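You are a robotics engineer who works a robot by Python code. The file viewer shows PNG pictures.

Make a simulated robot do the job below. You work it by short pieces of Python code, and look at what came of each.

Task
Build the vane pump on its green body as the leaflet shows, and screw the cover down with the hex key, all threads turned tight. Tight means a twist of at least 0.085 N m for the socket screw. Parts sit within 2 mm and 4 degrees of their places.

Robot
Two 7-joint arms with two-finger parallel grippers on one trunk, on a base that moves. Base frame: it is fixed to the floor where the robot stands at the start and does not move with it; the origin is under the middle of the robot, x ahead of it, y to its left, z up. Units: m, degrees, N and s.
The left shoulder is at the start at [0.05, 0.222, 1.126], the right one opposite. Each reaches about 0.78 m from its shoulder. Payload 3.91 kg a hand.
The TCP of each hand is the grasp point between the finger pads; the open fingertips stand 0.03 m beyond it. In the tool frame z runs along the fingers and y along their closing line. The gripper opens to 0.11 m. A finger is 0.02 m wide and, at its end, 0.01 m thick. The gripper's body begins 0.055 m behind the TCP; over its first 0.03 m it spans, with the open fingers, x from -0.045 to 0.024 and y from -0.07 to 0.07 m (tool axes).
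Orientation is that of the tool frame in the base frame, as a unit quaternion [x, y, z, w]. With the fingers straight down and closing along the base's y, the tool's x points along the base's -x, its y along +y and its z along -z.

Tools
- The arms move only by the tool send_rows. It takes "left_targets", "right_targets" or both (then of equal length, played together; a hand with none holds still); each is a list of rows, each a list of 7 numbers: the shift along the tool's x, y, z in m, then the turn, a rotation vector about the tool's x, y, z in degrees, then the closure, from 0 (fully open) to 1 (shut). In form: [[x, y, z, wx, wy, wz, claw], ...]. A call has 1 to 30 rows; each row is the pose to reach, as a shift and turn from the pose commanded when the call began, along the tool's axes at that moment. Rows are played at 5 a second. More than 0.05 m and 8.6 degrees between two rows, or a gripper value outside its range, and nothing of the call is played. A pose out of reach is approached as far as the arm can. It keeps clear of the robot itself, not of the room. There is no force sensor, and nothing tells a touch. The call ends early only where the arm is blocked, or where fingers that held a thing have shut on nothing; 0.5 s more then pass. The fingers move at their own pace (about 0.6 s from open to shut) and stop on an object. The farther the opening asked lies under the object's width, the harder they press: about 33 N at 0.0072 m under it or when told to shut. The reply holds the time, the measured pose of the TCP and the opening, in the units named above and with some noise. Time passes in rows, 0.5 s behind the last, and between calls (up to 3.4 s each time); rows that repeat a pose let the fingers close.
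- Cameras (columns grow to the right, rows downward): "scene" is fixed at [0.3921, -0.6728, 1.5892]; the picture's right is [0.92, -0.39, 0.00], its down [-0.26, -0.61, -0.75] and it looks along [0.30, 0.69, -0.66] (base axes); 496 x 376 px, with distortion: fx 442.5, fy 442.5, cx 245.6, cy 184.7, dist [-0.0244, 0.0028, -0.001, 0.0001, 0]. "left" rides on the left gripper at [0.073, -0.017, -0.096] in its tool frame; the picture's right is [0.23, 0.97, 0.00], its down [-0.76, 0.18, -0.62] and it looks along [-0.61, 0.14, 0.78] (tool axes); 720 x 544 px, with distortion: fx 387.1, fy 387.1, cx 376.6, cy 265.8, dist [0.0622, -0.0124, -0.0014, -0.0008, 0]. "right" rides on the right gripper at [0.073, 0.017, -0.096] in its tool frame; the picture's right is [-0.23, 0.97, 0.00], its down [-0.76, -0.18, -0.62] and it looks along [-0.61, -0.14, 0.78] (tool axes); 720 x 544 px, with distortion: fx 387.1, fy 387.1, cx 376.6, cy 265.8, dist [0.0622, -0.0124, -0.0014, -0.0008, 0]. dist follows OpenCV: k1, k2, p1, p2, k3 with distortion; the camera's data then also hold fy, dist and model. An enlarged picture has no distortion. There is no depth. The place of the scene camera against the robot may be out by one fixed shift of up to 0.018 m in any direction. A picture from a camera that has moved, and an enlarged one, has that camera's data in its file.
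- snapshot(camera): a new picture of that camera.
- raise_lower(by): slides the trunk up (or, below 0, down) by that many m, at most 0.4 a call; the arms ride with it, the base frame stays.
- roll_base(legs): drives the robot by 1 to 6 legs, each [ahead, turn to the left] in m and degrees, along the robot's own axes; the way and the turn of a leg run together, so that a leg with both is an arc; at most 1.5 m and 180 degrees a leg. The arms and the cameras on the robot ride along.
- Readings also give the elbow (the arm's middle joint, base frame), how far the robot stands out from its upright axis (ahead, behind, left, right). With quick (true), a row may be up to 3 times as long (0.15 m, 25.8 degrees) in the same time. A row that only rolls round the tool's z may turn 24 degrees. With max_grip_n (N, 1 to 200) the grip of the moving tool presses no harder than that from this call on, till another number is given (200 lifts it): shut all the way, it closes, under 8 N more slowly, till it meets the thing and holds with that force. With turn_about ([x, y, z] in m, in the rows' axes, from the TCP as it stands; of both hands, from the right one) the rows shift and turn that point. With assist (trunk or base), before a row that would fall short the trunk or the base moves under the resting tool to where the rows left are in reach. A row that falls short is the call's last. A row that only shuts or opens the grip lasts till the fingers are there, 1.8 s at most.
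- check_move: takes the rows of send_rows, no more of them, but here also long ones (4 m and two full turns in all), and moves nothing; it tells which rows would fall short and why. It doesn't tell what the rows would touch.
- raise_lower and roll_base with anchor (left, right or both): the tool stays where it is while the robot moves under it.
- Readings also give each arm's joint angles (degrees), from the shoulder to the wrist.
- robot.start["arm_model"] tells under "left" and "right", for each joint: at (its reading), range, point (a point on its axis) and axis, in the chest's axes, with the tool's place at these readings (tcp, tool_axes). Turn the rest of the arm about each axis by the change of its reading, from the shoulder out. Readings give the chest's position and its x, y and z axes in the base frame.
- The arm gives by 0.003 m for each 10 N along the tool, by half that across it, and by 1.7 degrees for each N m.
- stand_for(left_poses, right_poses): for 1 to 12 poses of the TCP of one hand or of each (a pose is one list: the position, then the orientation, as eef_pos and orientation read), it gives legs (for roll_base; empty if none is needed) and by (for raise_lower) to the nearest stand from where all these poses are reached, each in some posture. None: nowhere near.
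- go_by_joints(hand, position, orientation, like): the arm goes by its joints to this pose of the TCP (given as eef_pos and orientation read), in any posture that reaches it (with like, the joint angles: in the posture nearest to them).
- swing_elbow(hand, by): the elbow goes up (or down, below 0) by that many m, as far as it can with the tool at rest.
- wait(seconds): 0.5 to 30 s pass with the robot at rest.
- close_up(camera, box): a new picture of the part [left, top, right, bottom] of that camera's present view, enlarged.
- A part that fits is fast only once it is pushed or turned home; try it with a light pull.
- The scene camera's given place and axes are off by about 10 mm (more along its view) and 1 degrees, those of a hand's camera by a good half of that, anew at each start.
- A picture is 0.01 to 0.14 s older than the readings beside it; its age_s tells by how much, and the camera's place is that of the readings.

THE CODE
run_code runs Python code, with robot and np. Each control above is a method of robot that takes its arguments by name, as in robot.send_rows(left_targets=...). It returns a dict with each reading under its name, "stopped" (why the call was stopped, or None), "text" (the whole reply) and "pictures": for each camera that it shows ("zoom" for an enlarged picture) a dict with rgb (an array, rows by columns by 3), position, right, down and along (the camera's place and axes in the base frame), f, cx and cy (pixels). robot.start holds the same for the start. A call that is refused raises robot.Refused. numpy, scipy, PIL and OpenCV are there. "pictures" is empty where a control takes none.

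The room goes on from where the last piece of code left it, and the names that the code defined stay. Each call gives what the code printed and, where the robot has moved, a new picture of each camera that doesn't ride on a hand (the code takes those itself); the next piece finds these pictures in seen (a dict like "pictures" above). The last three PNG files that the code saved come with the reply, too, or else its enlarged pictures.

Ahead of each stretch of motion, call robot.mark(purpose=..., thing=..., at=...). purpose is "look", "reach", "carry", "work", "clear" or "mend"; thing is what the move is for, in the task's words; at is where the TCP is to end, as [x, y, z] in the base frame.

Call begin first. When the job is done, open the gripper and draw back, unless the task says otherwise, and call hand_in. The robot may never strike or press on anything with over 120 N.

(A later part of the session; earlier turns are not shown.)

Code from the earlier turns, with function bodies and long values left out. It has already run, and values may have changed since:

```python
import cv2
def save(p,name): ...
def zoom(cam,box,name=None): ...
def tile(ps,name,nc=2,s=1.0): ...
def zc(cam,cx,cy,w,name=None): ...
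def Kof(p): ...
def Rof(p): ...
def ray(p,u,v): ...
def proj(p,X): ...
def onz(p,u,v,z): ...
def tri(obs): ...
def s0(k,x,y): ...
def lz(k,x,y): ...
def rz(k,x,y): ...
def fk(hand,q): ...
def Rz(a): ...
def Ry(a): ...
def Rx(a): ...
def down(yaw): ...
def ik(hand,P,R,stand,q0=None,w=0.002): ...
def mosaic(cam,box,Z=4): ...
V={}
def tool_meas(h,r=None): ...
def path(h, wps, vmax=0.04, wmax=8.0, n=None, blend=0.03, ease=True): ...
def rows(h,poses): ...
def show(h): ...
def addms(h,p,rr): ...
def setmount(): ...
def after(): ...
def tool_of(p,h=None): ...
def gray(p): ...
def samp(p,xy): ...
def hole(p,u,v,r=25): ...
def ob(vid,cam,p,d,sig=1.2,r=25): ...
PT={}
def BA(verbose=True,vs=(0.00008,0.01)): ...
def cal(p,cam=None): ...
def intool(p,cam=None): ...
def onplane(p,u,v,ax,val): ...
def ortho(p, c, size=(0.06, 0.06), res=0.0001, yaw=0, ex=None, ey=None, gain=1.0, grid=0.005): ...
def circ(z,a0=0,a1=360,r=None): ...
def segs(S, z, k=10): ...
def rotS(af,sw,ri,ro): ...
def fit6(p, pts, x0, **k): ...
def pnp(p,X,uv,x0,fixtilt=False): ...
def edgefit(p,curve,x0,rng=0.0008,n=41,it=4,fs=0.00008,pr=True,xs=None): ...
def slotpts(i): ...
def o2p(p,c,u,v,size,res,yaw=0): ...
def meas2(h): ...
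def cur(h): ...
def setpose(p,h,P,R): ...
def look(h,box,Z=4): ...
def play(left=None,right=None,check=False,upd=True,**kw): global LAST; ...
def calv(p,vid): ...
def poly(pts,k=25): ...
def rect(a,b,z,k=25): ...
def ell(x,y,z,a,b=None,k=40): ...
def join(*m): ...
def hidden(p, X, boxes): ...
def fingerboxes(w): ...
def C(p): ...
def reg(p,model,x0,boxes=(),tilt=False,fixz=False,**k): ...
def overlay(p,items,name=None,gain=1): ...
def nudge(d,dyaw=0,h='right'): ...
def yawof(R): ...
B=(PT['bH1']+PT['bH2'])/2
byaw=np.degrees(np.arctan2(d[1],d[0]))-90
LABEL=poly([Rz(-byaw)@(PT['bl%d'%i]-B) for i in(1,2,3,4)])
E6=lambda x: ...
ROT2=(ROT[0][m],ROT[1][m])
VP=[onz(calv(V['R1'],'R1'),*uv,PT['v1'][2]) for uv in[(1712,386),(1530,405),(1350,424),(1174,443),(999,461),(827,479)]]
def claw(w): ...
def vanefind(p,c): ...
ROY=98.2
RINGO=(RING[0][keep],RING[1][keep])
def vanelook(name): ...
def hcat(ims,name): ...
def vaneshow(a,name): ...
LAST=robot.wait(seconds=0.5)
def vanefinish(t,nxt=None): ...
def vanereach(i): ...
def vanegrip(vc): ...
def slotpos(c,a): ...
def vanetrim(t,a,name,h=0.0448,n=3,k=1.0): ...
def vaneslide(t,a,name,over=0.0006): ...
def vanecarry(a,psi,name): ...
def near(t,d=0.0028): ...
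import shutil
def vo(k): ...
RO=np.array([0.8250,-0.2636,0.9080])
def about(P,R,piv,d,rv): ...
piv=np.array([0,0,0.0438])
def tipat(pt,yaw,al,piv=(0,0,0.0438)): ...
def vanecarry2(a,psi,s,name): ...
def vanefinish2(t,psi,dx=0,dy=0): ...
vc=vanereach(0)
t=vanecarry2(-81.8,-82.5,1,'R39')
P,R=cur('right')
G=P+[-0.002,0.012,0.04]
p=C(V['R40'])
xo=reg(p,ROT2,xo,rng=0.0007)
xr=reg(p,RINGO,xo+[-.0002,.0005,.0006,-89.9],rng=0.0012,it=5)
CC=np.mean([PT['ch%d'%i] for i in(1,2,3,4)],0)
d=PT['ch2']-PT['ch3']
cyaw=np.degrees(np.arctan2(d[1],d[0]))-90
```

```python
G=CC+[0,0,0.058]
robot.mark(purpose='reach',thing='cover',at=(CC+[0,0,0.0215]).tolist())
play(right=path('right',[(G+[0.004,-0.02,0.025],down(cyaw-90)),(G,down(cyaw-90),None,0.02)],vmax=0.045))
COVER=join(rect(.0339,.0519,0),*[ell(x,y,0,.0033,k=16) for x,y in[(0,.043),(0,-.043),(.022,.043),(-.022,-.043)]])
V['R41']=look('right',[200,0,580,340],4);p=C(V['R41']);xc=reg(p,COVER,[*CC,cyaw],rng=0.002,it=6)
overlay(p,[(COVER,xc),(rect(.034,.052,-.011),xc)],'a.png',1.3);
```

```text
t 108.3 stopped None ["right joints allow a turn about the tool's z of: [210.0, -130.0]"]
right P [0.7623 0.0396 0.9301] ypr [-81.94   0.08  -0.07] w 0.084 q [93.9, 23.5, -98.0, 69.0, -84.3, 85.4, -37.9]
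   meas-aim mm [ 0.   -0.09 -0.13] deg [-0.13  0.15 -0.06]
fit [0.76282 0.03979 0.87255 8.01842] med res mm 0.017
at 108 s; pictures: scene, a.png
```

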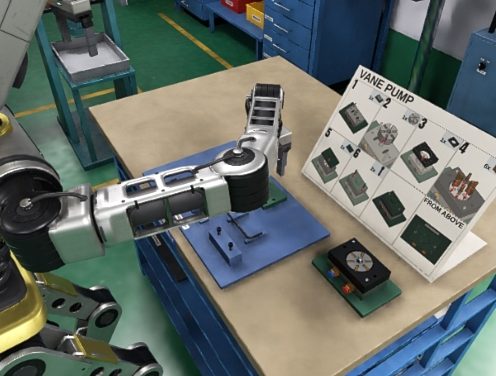

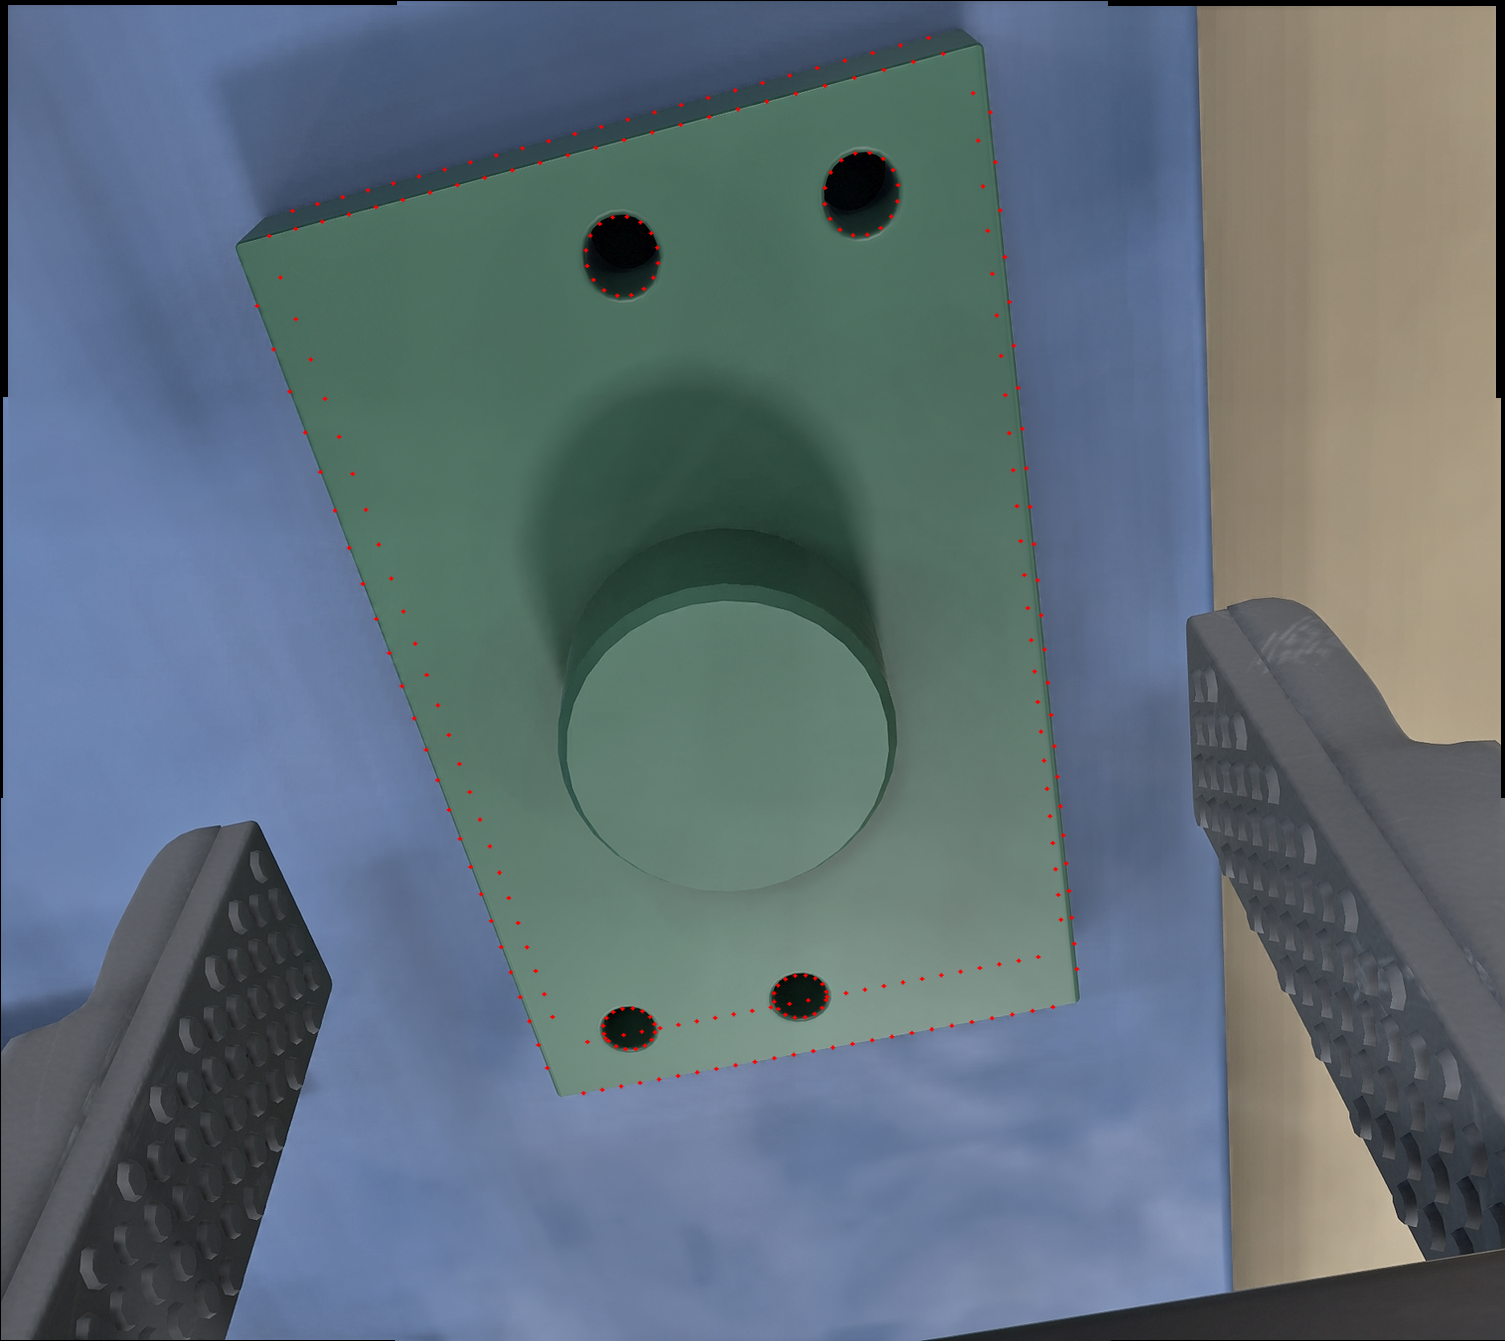

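```python
G=xc[:3]+[0,0,0.0215];Rg=down(xc[3]-90)
robot.mark(purpose='reach',thing='cover',at=G.tolist())
ps=path('right',[(G,Rg,claw(0.078))],vmax=0.02);ps.append((G,Rg,1.0));play(right=ps)
assert abs(LAST['right_gripper_width']-0.0672)<0.002
V['R42']=look('right',[170,0,560,360],3);P,R=cur('right');x=reg(C(V['R42']),COVER,[*(P+R@[0,0,0.0215]),xc[3]],rng=0.002,it=6);x=reg(C(V['R42']),COVER,x,tilt=True);itc=R.T@(x[:3]-P);print(itc)
Rg=down(8.2-90);G=np.array([0.8257,-0.2626,0.9330])-Rg@itc
robot.mark(purpose='carry',thing='cover',at=(G-[0,0,0.0125]).tolist())
play(right=path('right',[(P+[0,0,0.03],R,None,0.02),([0.785,-0.06,0.965],R),(G+[-0.002,0.008,0.014],Rg),(G,Rg,None,0.008)],vmax=0.035))
def coverlook(name):
    V[name]=look('right',[170,0,560,360],4);P,R=cur('right');p=C(V[name])
    xr=reg(p,COVER,[*(P+R@itc),byaw],rng=0.001,it=5,tilt=True);print(R.T@(xr[:3]-P))
    V['S'+name]=look('scene',[318,225,403,300],6);s=C(V['S'+name]);xs=reg(s,COVER,xr[:4],fixz=True,rng=0.0015,it=6)
    overlay(p,[(COVER,xr),(rect(.034,.052,.022),np.r_[B,byaw]),(LABEL,np.r_[B,byaw])],'a.png',1.4);tile([overlay(s,[(COVER,xs)])],'b.png',1,1.6);return p,xr,xs
p,xr,xs=coverlook('R43')
```

```text
t 109.9 stopped None ["right joints allow a turn about the tool's z of: [210.0, -130.0]"]
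right P [0.7627 0.0393 0.8938] ypr [-81.98  -0.01   0.11] w 0.0679 q [90.3, 23.5, -99.1, 68.7, -86.4, 81.4, -38.0]
   meas-aim mm [-0.16 -1.18 -0.51] deg [ 0.33 -0.03  0.01]
fit [0.76292 0.03951 0.87298 7.95333] med res mm 0.074
fit [ 0.7629   0.03944  0.87276  7.98554 -0.05136 -0.25229] med res mm 0.066
[0.0001 0.0002 0.0211]
t 113.3 stopped None ["right joints allow a turn about the tool's z of: [250.0, -90.0]"]
right P [ 0.8255 -0.2624  0.9537] ypr [-81.82  -0.14  -0.12] w 0.0679 q [96.6, 54.0, -98.3, 60.3, -85.5, 89.2, -76.9]
   meas-aim mm [-0.13  0.51 -0.51] deg [-0.25 -0.29 -0.05]
fit [ 0.8257  -0.2623   0.93275  8.13442 -0.09224 -0.48371] med res mm 0.016
[0.0001 0.0002 0.021 ]
fit [ 0.82598 -0.26232  8.54256] med res mm 0.057
at 113 s; pictures: scene, a.png, b.png
```

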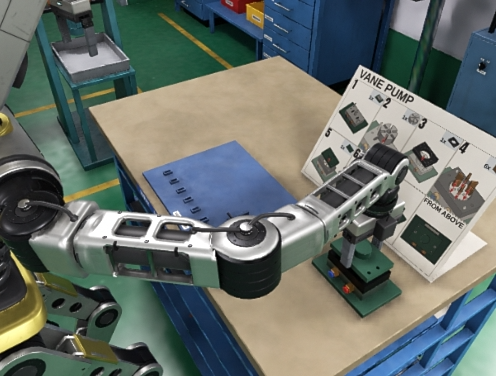

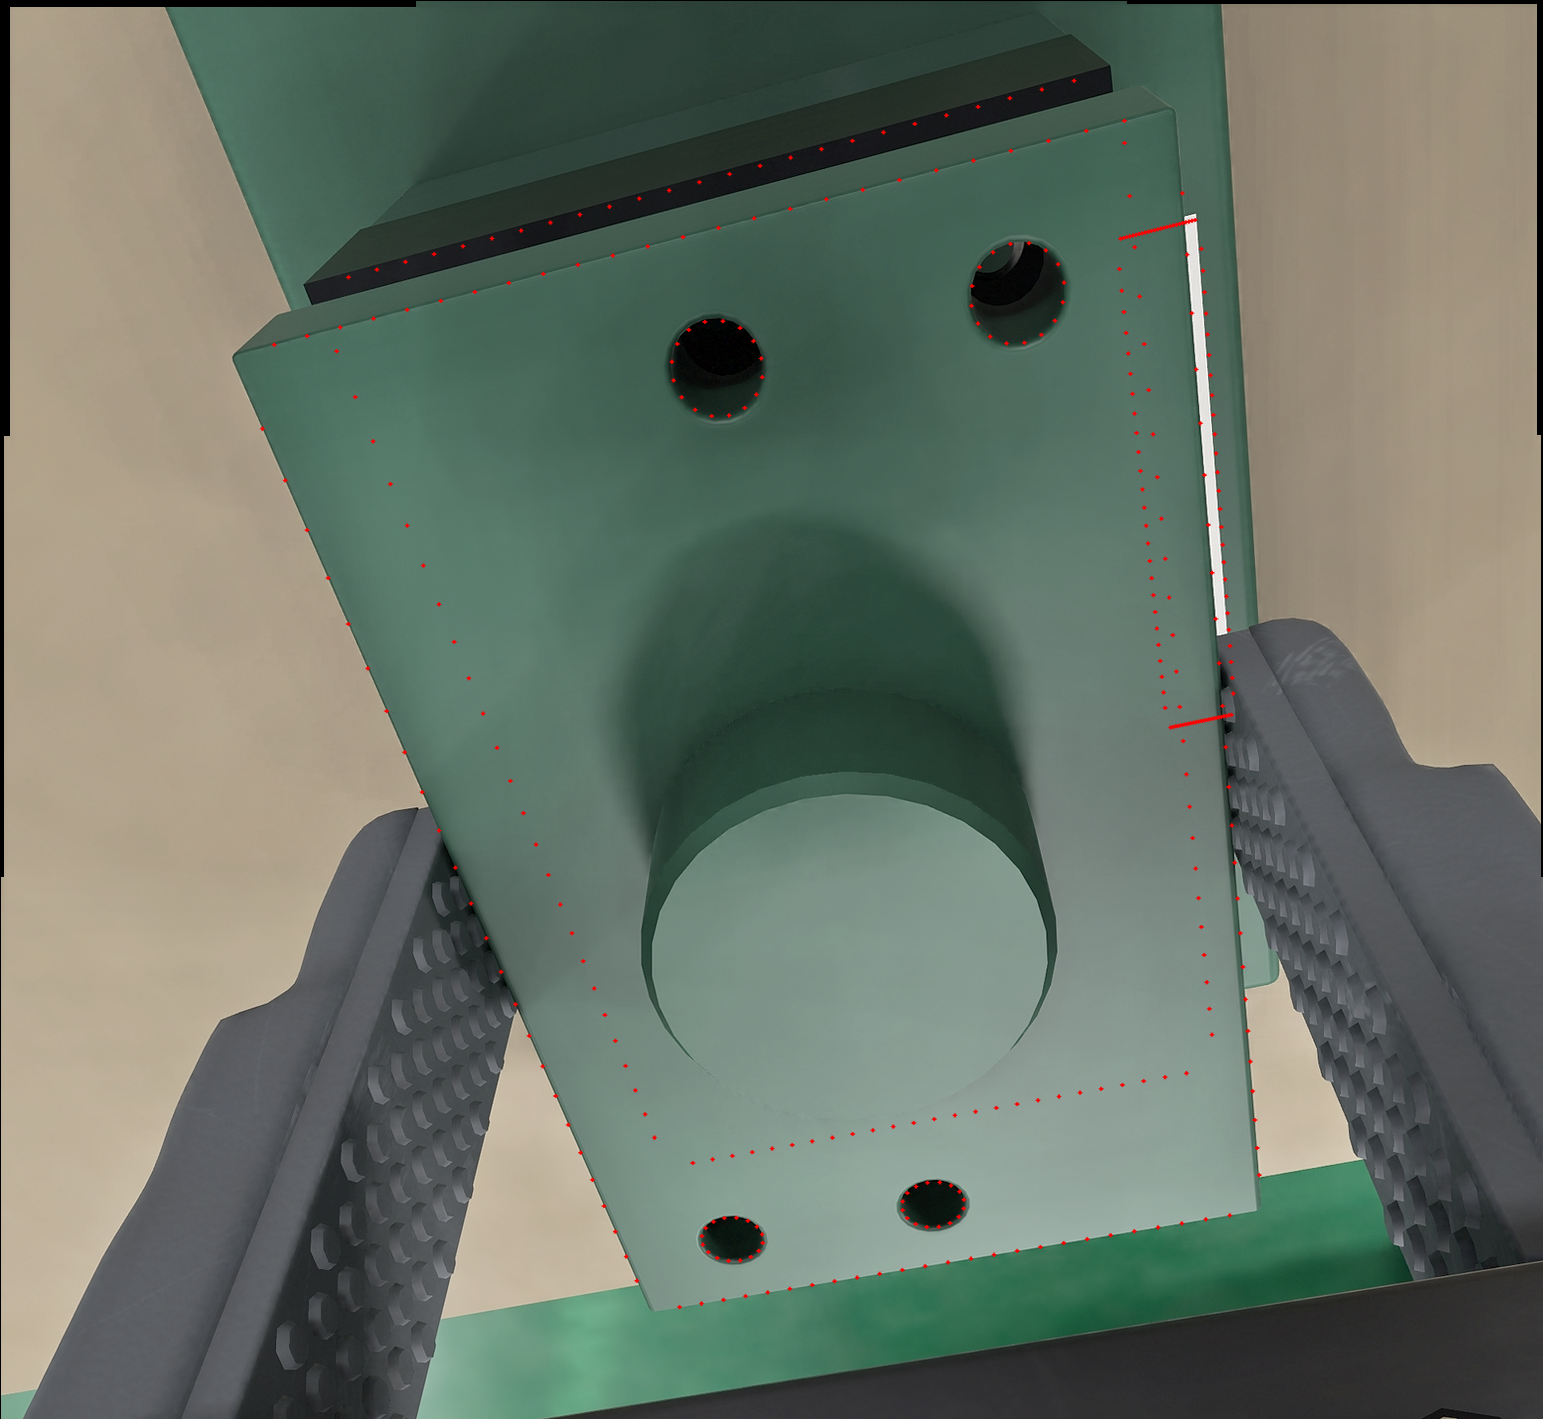

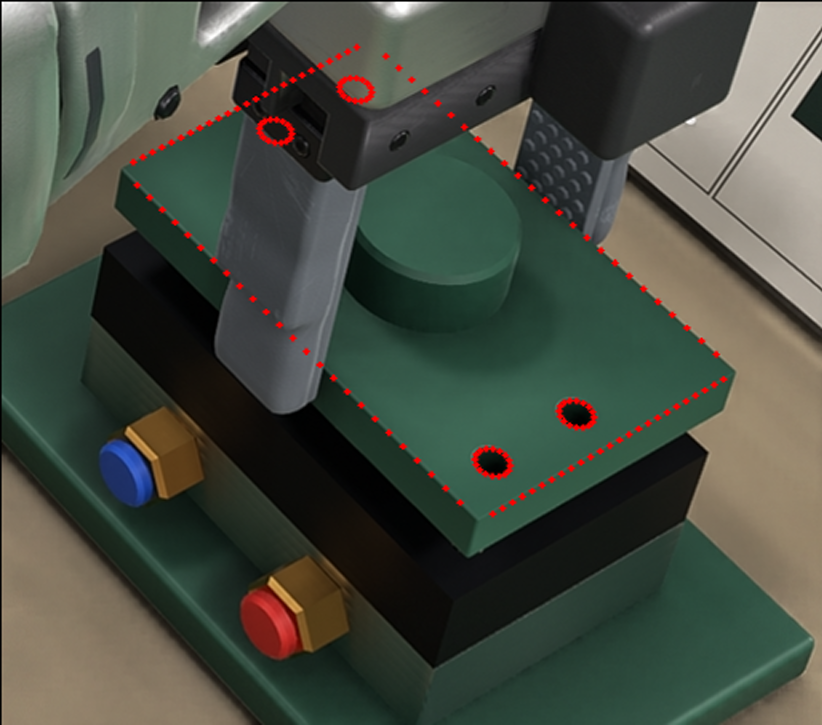

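```python
xg=pnp(p,[[-.034,.052,0],[.034,.052,0]],[(304,284),(1110,66)],np.r_[B+[0,0,.022],byaw,0,0],True)
d=xg[:3]-(xr[:3]+E6(xr)@[0,0,-.011]);print(d,xg[3]-xr[3])
assert np.linalg.norm(d[:2])<0.0015
P,R=cur('right');dd=np.array([d[0],d[1]-0.0003,0]);Rn=Rz(np.clip(xg[3]-xr[3],-.3,.3))@R
robot.mark(purpose='carry',thing='cover',at=(P+dd-[0,0,0.0135]).tolist())
play(right=[(P+dd-[0,0,z],Rn,1) for z in(0.002,0.005,0.008,0.011,0.0137)],upd=False)
p,xr,xs=coverlook('R44')
```

```text
pnp [ 0.82515 -0.26265  0.90854  8.23161 -0.      -0.     ] rms 0.0
[-0.0006 -0.0003 -0.0132] 0.09718766149609692
t 114.5 stopped None ["right joints allow a turn about the tool's z of: [250.0, -90.0]"]
right P [ 0.8249 -0.2629  0.94  ] ypr [-81.73  -0.14  -0.12] w 0.0679 q [95.2, 54.2, -98.3, 60.4, -85.3, 87.7, -77.2]
   meas-aim mm [0.69 0.65 1.73] deg [ 0.22 -0.11 -0.02]
fit [ 0.82513 -0.26287  0.91905  8.22556 -0.05889 -0.27269] med res mm 0.014
[0.0001 0.0002 0.021 ]
fit [ 0.82647 -0.26192  8.29324] med res mm 0.069
at 114 s; pictures: scene, a.png, b.png
```

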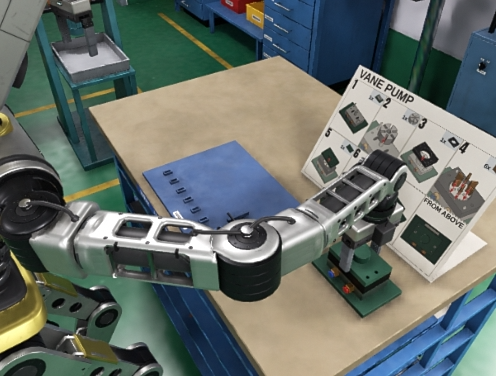

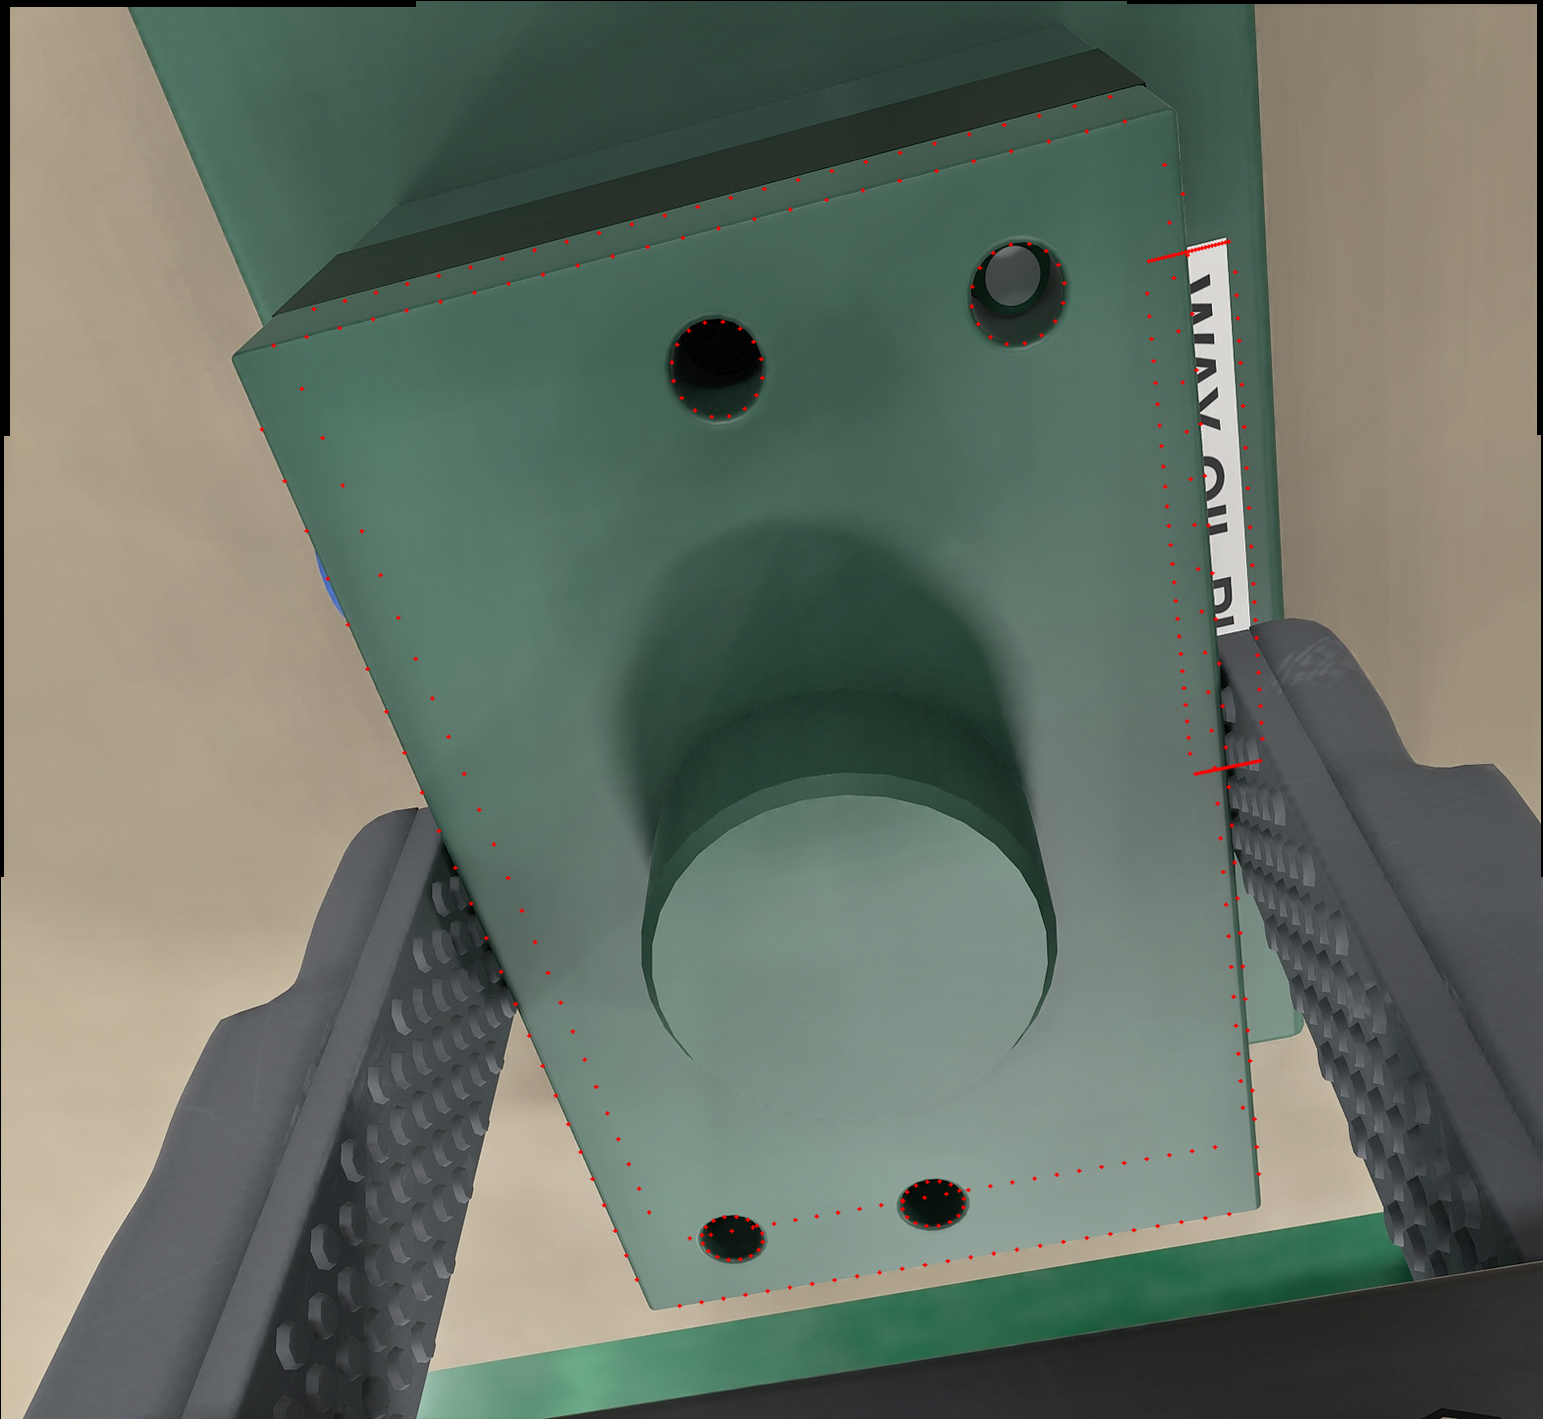

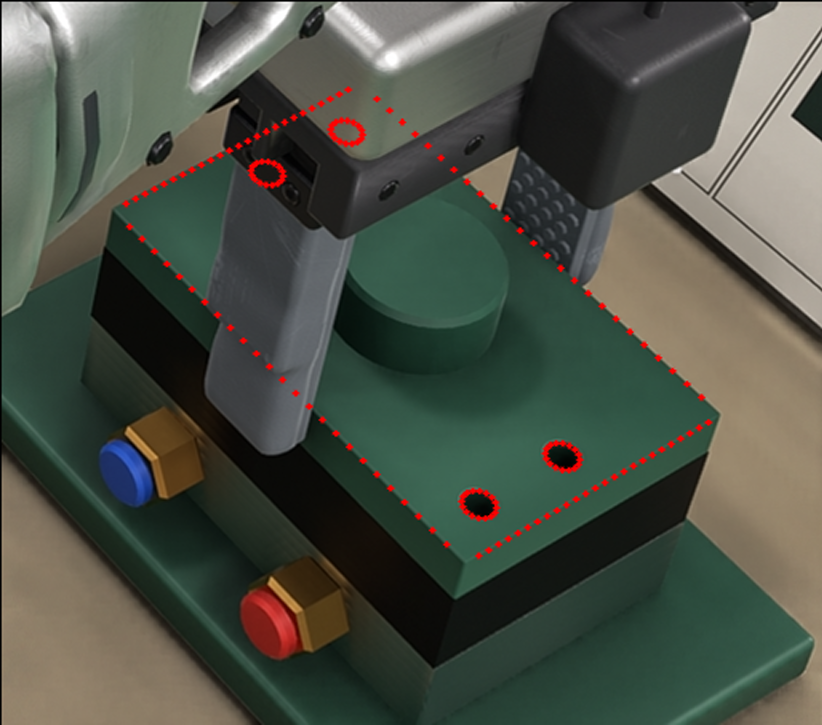

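```python
P,R=cur('right');print(PT['scrA'],PT['scrB'])
robot.mark(purpose='clear',thing='cover',at=(P+[0,0,0.04]).tolist())
play(right=[(P+[0,0,0.001],R,claw(0.078)),(P+[0,0,0.002],R,claw(0.08)),(P+[0,0,0.02],R,claw(0.08)),(P+[-0.003,0.002,0.042],R,claw(0.076))])
V['R45']=look('right',[200,0,560,320],4);p=C(V['R45']);xcv=reg(p,COVER,[*(B+[0,0,.033]),byaw],rng=0.0015,it=6);xcv6=reg(p,COVER,xcv,tilt=True);reg(p,LABEL,[*B,byaw],rng=0.0015)
G=PT['scrB']+[0,0,0.045]
robot.mark(purpose='reach',thing='socket screw',at=(G-[0,0,0.022]).tolist())
play(right=path('right',[(G+[0.015,-0.01,0.025],down(-82),claw(0.03)),(G,down(-82),None,0.02)],vmax=0.045))
V['R46']=look('right',[320,120,440,260],6);p=C(V['R46'])
V['R46k']=look('right',[300,0,680,200],4)
hcat([overlay(p,[],None,1.8),ortho(p,PT['scrB'],(.03,.03),5e-5,gain=2)],'a.png');overlay(V['R46k'],[],'b.png',1.6);
```

```text
[ 0.6057 -0.0684  0.9046] [ 0.613  -0.118   0.9043]
t 115.6 stopped None ["right joints allow a turn about the tool's z of: [250.0, -90.0]"]
right P [ 0.8216 -0.2605  0.9824] ypr [-81.73  -0.17  -0.06] w 0.0759 q [99.4, 54.3, -97.0, 61.0, -85.5, 93.0, -76.6]
   meas-aim mm [-0.62  1.01  0.87] deg [ 0.19 -0.1  -0.  ]
fit [ 0.82513 -0.26258  0.92038  8.26214] med res mm 0.039
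fit [ 0.82515 -0.26262  0.92024  8.25305  0.07972 -0.18513] med res mm 0.025
fit [ 0.82533 -0.26272  0.88659  8.42849] med res mm 0.003
t 117.6 stopped None ["right joints allow a turn about the tool's z of: [190.0, -140.0]"]
right P [ 0.6134 -0.1181  0.9495] ypr [-81.97  -0.02   0.  ] w 0.0298 q [99.7, 64.5, -98.2, 123.4, -86.2, 88.2, -24.4]
   meas-aim mm [ 0.75 -0.11  0.28] deg [ 0.   -0.04  0.08]
at 118 s; pictures: scene, a.png, b.png
```

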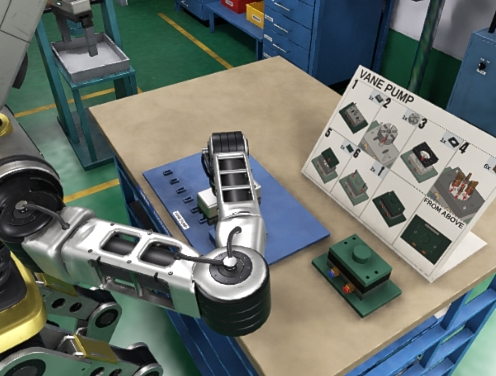

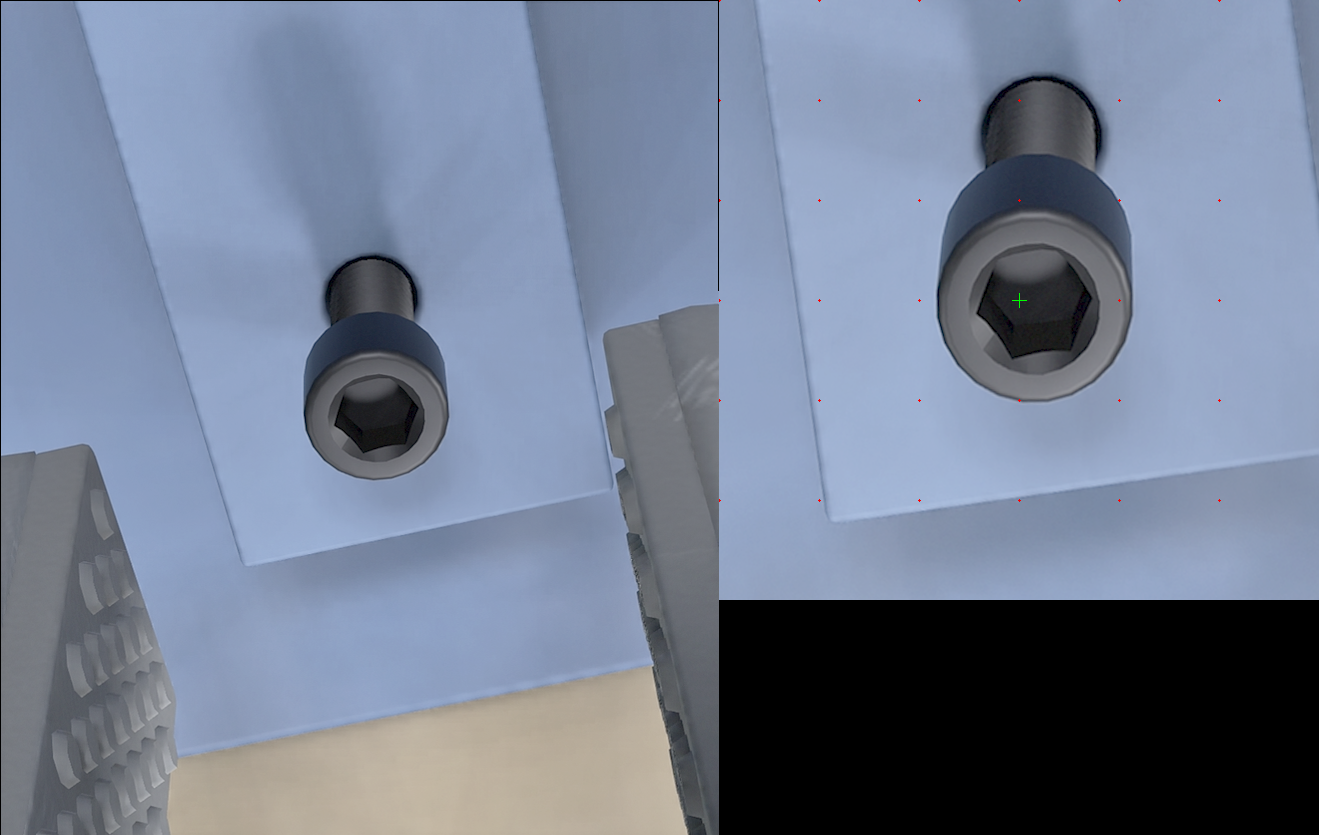

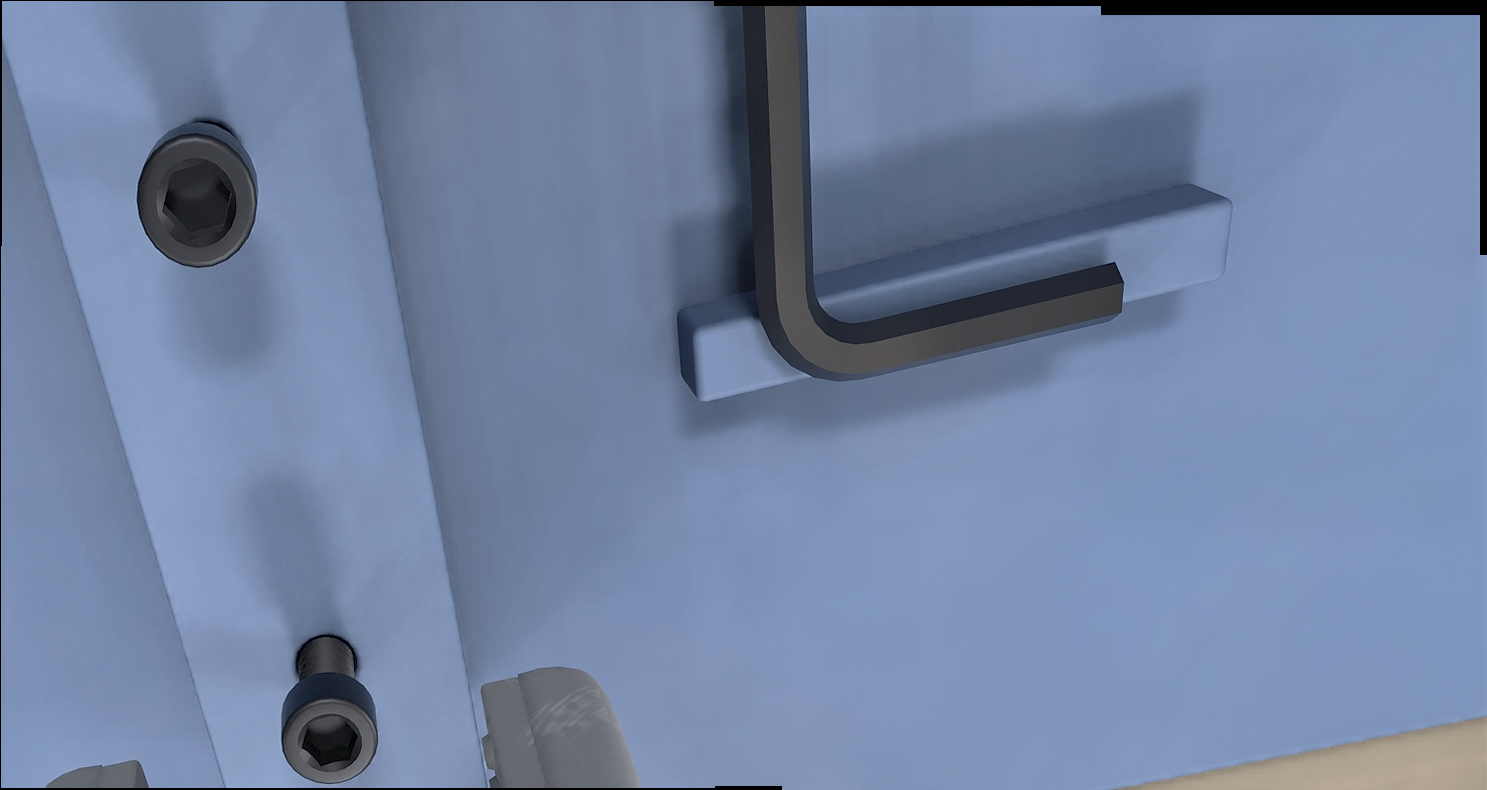

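```python
sc=PT['scrB']+[0.0008,-0.0004,0];G=sc+[0,0,0.0225];Rg=down(-82)
robot.mark(purpose='reach',thing='socket screw',at=G.tolist())
play(right=[(G+[0,0,0.012],Rg,claw(0.026)),(G+[0,0,0.004],Rg,claw(0.022)),(G,Rg,claw(0.018)),(G,Rg,1.0)])
assert 0.007<LAST['right_gripper_width']<0.011
V['R47']=look('right',[320,120,440,260],6)
CT=0.9200;H2=np.r_[(xcv[:3]+Rz(xcv[3])@[0,-.043,0])[:2],CT];H1=np.r_[(xcv[:3]+Rz(xcv[3])@[0,.043,0])[:2],CT]
P,R=cur('right');G=H2+[0,0,0.0225+0.046+0.006]
robot.mark(purpose='carry',thing='socket screw',at=(H2+[0,0,0.034]).tolist())
play(right=path('right',[(P+[0,0,0.04],R,None,0.016),(P+[0.03,-0.025,0.075],R),(G+[-0.008,0.006,0.014],Rg),(G,Rg,None,0.008)],vmax=0.038))
V['R48']=look('right',[300,90,460,260],6);p=C(V['R48'])
hcat([overlay(p,[(COVER,xcv)],None,1.6),ortho(intool(V['R48']),[0,0,0.05],(.02,.06),6.25e-5,ex=[0,1,0],ey=[0,0,1],gain=1.6)],'a.png');tile([zc('scene',378,250,70)],'b.png',1,1.8)
```

```text
t 119.1 stopped None ["right joints allow a turn about the tool's z of: [190.0, -140.0]"]
right P [ 0.6134 -0.1185  0.9265] ypr [-82.     0.04  -0.  ] w 0.009 q [96.7, 64.5, -99.6, 123.3, -89.5, 85.5, -24.4]
   meas-aim mm [-1.   -0.17 -0.84] deg [-0.02  0.13 -0.01]
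t 122.3 stopped None ["right joints allow a turn about the tool's z of: [250.0, -80.0]"]
right P [ 0.8311 -0.3046  0.9938] ypr [-82.     0.07  -0.01] w 0.009 q [100.5, 54.0, -97.3, 51.6, -85.9, 94.9, -85.6]
   meas-aim mm [-0.29  0.9  -1.02] deg [-0.02  0.15 -0.  ]
at 122 s; pictures: scene, a.png, b.png
```

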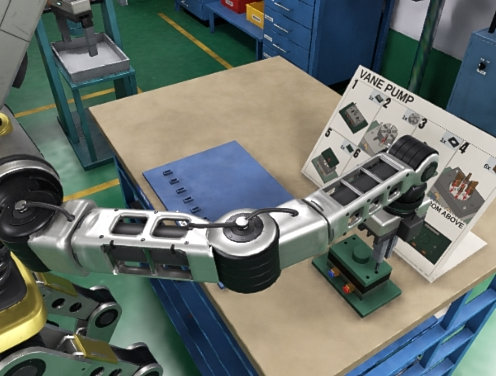

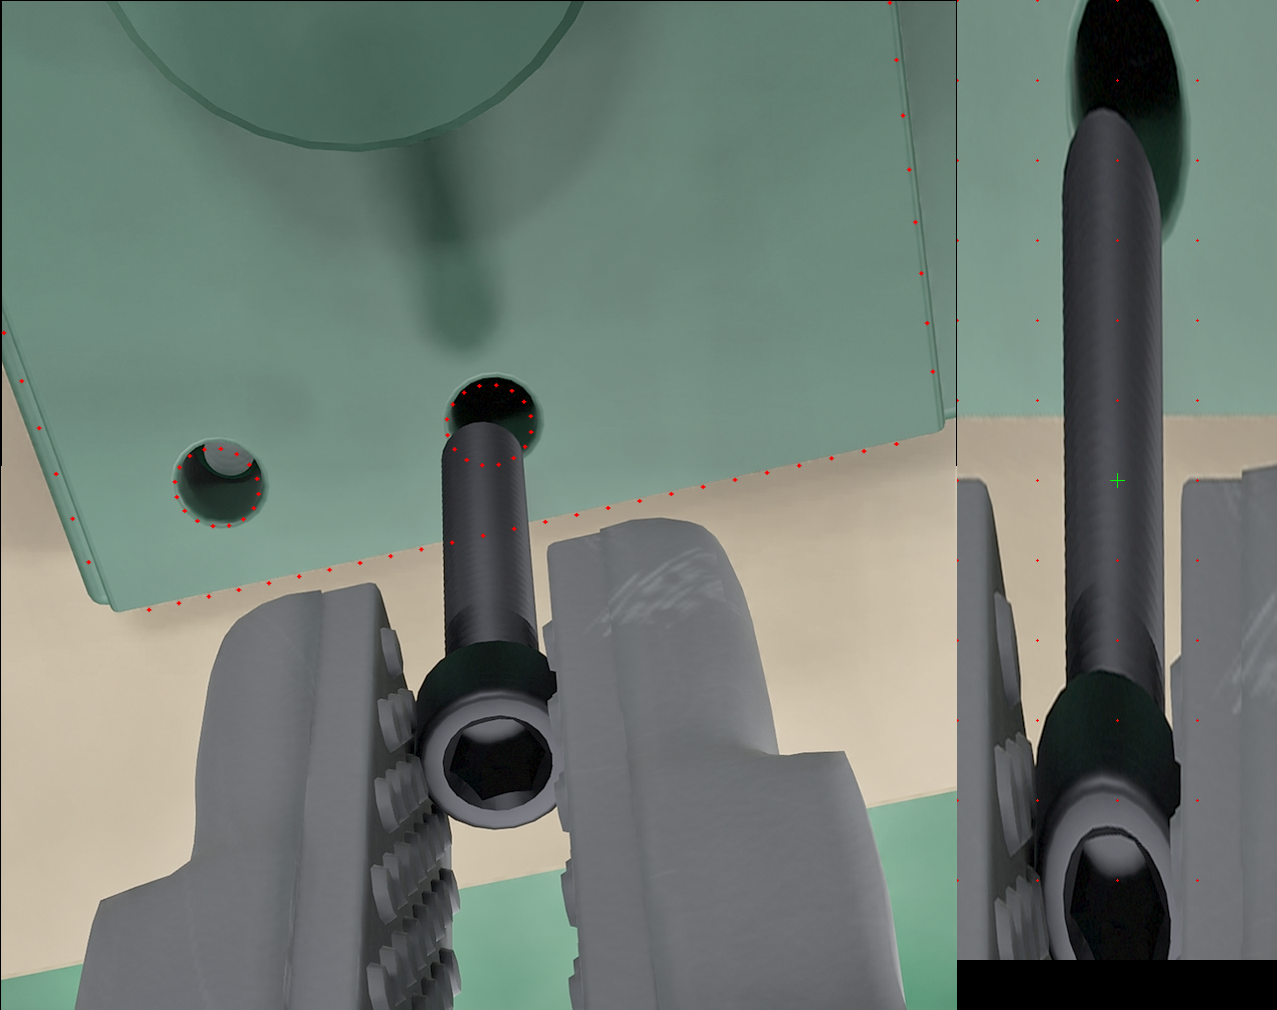

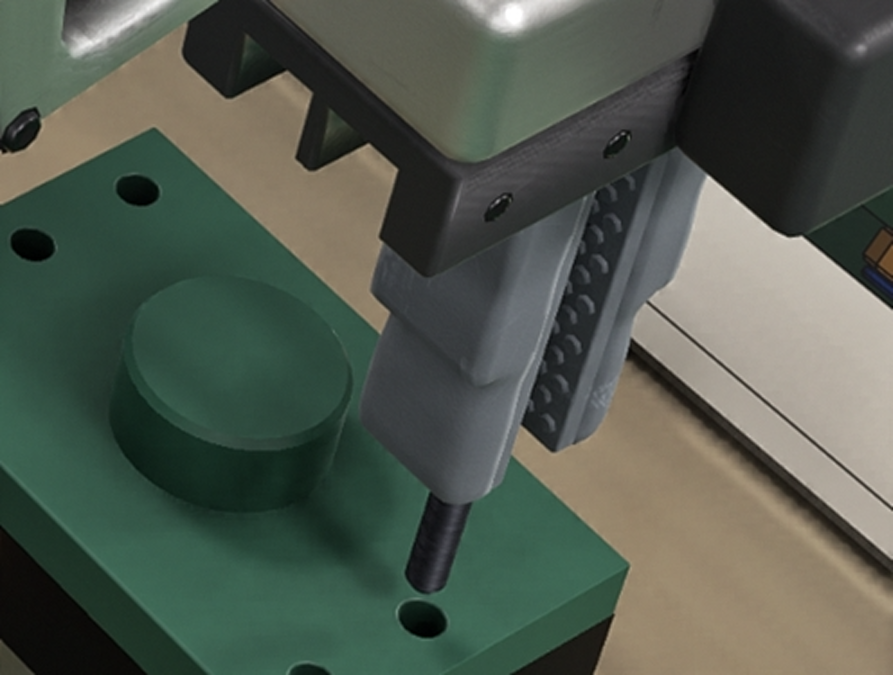

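```python
s=cal(zc('scene',378,250,70),'scene')
def u18(u,v,k=1.8): return (u+.5)/k-.5,(v+.5)/k-.5
hh,e1=tri([(p,494,419),(s,*u18(422,618))]);tt,e2=tri([(p,483,460),(s,*u18(427,577))]);P,R=cur('right')
print(hh,e1,tt,e2,(hh-tt)*1000,R.T@(tt-P));h0=onz(p,494,419,CT);print('hole in tool',R.T@(h0-P),'head',onplane(intool(V['R48']),497,763,2,0.0225))
tip=np.array([0.0,-0.0003,0.0665]);d=(R@(R.T@(h0-P)-tip)+(hh-tt))/2;print(d)
assert np.linalg.norm(d[:2])<0.002
play(right=[(P+d*[1,1,0]+[0,0,-0.003],R,1),(P+d+[0,0,0.002],R,1)],upd=False)
def screwlook(name,c):
    V[name]=look('right',[320,120,440,260],6);V['S'+name]=zc('scene',*c,50);V['S'+name]['cam']='scene'
    hcat([overlay(V[name],[],None,1.6),cv2.resize(V['S'+name]['rgb'],None,fx=1.8,fy=1.8)],'a.png');return C(V[name]),C(V['S'+name])
p,s=screwlook('R49',(377,268))
```

```text
[ 0.8319 -0.3049  0.9201] [np.float64(0.0001738035342184508), np.float64(0.0001738035342185089)] [ 0.8311 -0.3041  0.9293] [np.float64(0.00025456468956593976), np.float64(0.00025456468956599397)] [ 0.843  -0.7678 -9.158 ] [0.0004 0.0001 0.0646]
hole in tool [-0.0004  0.0007  0.0738] head [0.0001 0.     0.0225]
[ 0.0009 -0.0005 -0.0083]
t 123.1 stopped None ["right joints allow a turn about the tool's z of: [250.0, -80.0]"]
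right P [ 0.832  -0.3051  0.9876] ypr [-82.     0.07  -0.01] w 0.009 q [99.8, 53.9, -97.3, 51.3, -85.9, 94.1, -85.8]
   meas-aim mm [ 0.47 -0.1   0.41] deg [0.01 0.08 0.08]
at 123 s; pictures: scene, a.png
```

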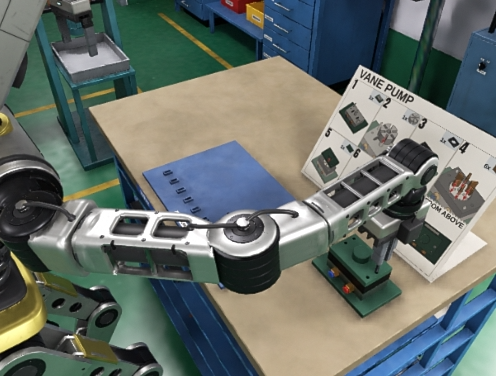

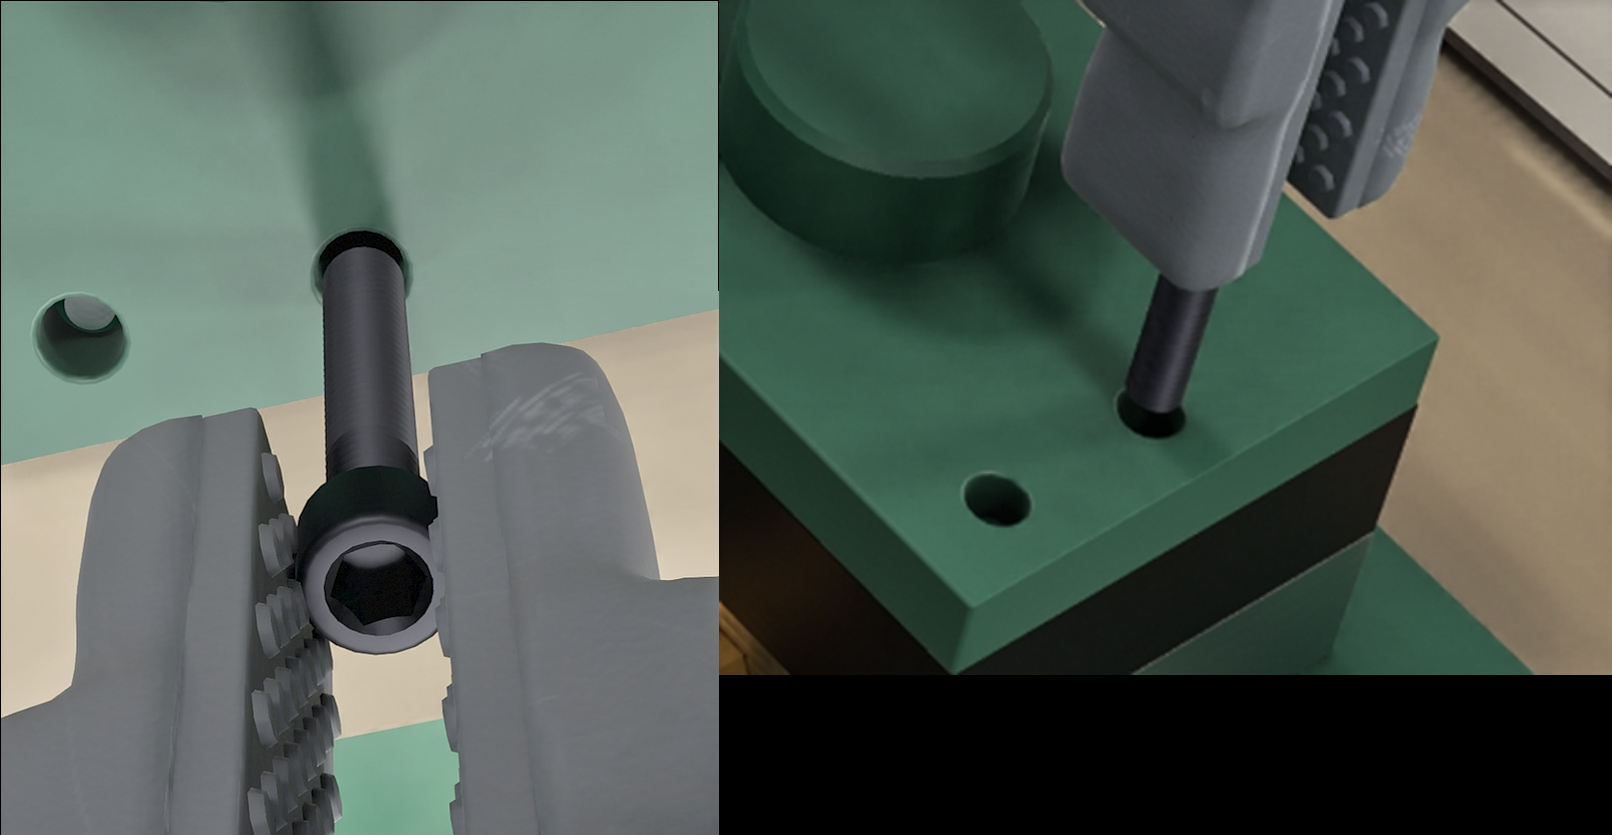

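```python
def coverreg(name,boxes=(),box=(170,0,600,330),Z=3):
    V[name]=look('right',box,Z);p=C(V[name]);P,R=cur('right')
    k=R.T@(xcv[:3]-P);bx=[(k-[.018,.018,.017],k+[.018,.018,0]),([-.006,-.006,-.06],[.006,.006,.035])]+list(boxes)
    x=reg(p,COVER,np.r_[xcv[:2],CT,xcv[3]],bx,rng=0.002,it=6);return p,x
def holes(x): return x[:3]+Rz(x[3])@[0,.043,0],x[:3]+Rz(x[3])@[0,-.043,0]
P,R=cur('right')
play(right=[(P-[0,0,z],R,1) for z in(0.002,0.005,0.009,0.013,0.017)],upd=False)
p,x=coverreg('R50c');P,R=cur('right');print('hole in tool',R.T@(holes(x)[1]-P))
p,s=screwlook('R50',(377,268))
```

```text
t 124.6 stopped None ["right joints allow a turn about the tool's z of: [250.0, -80.0]"]
right P [ 0.832  -0.3051  0.9706] ypr [-82.     0.07  -0.01] w 0.009 q [97.9, 54.3, -97.4, 51.9, -85.8, 92.1, -85.5]
   meas-aim mm [ 0.04 -0.44  0.86] deg [ 0.04  0.06 -0.01]
fit [ 0.82556 -0.26174  0.91976  8.11636] med res mm 0.038
hole in tool [ 0.0008 -0.0003  0.0508]
at 125 s; pictures: scene, a.png
```

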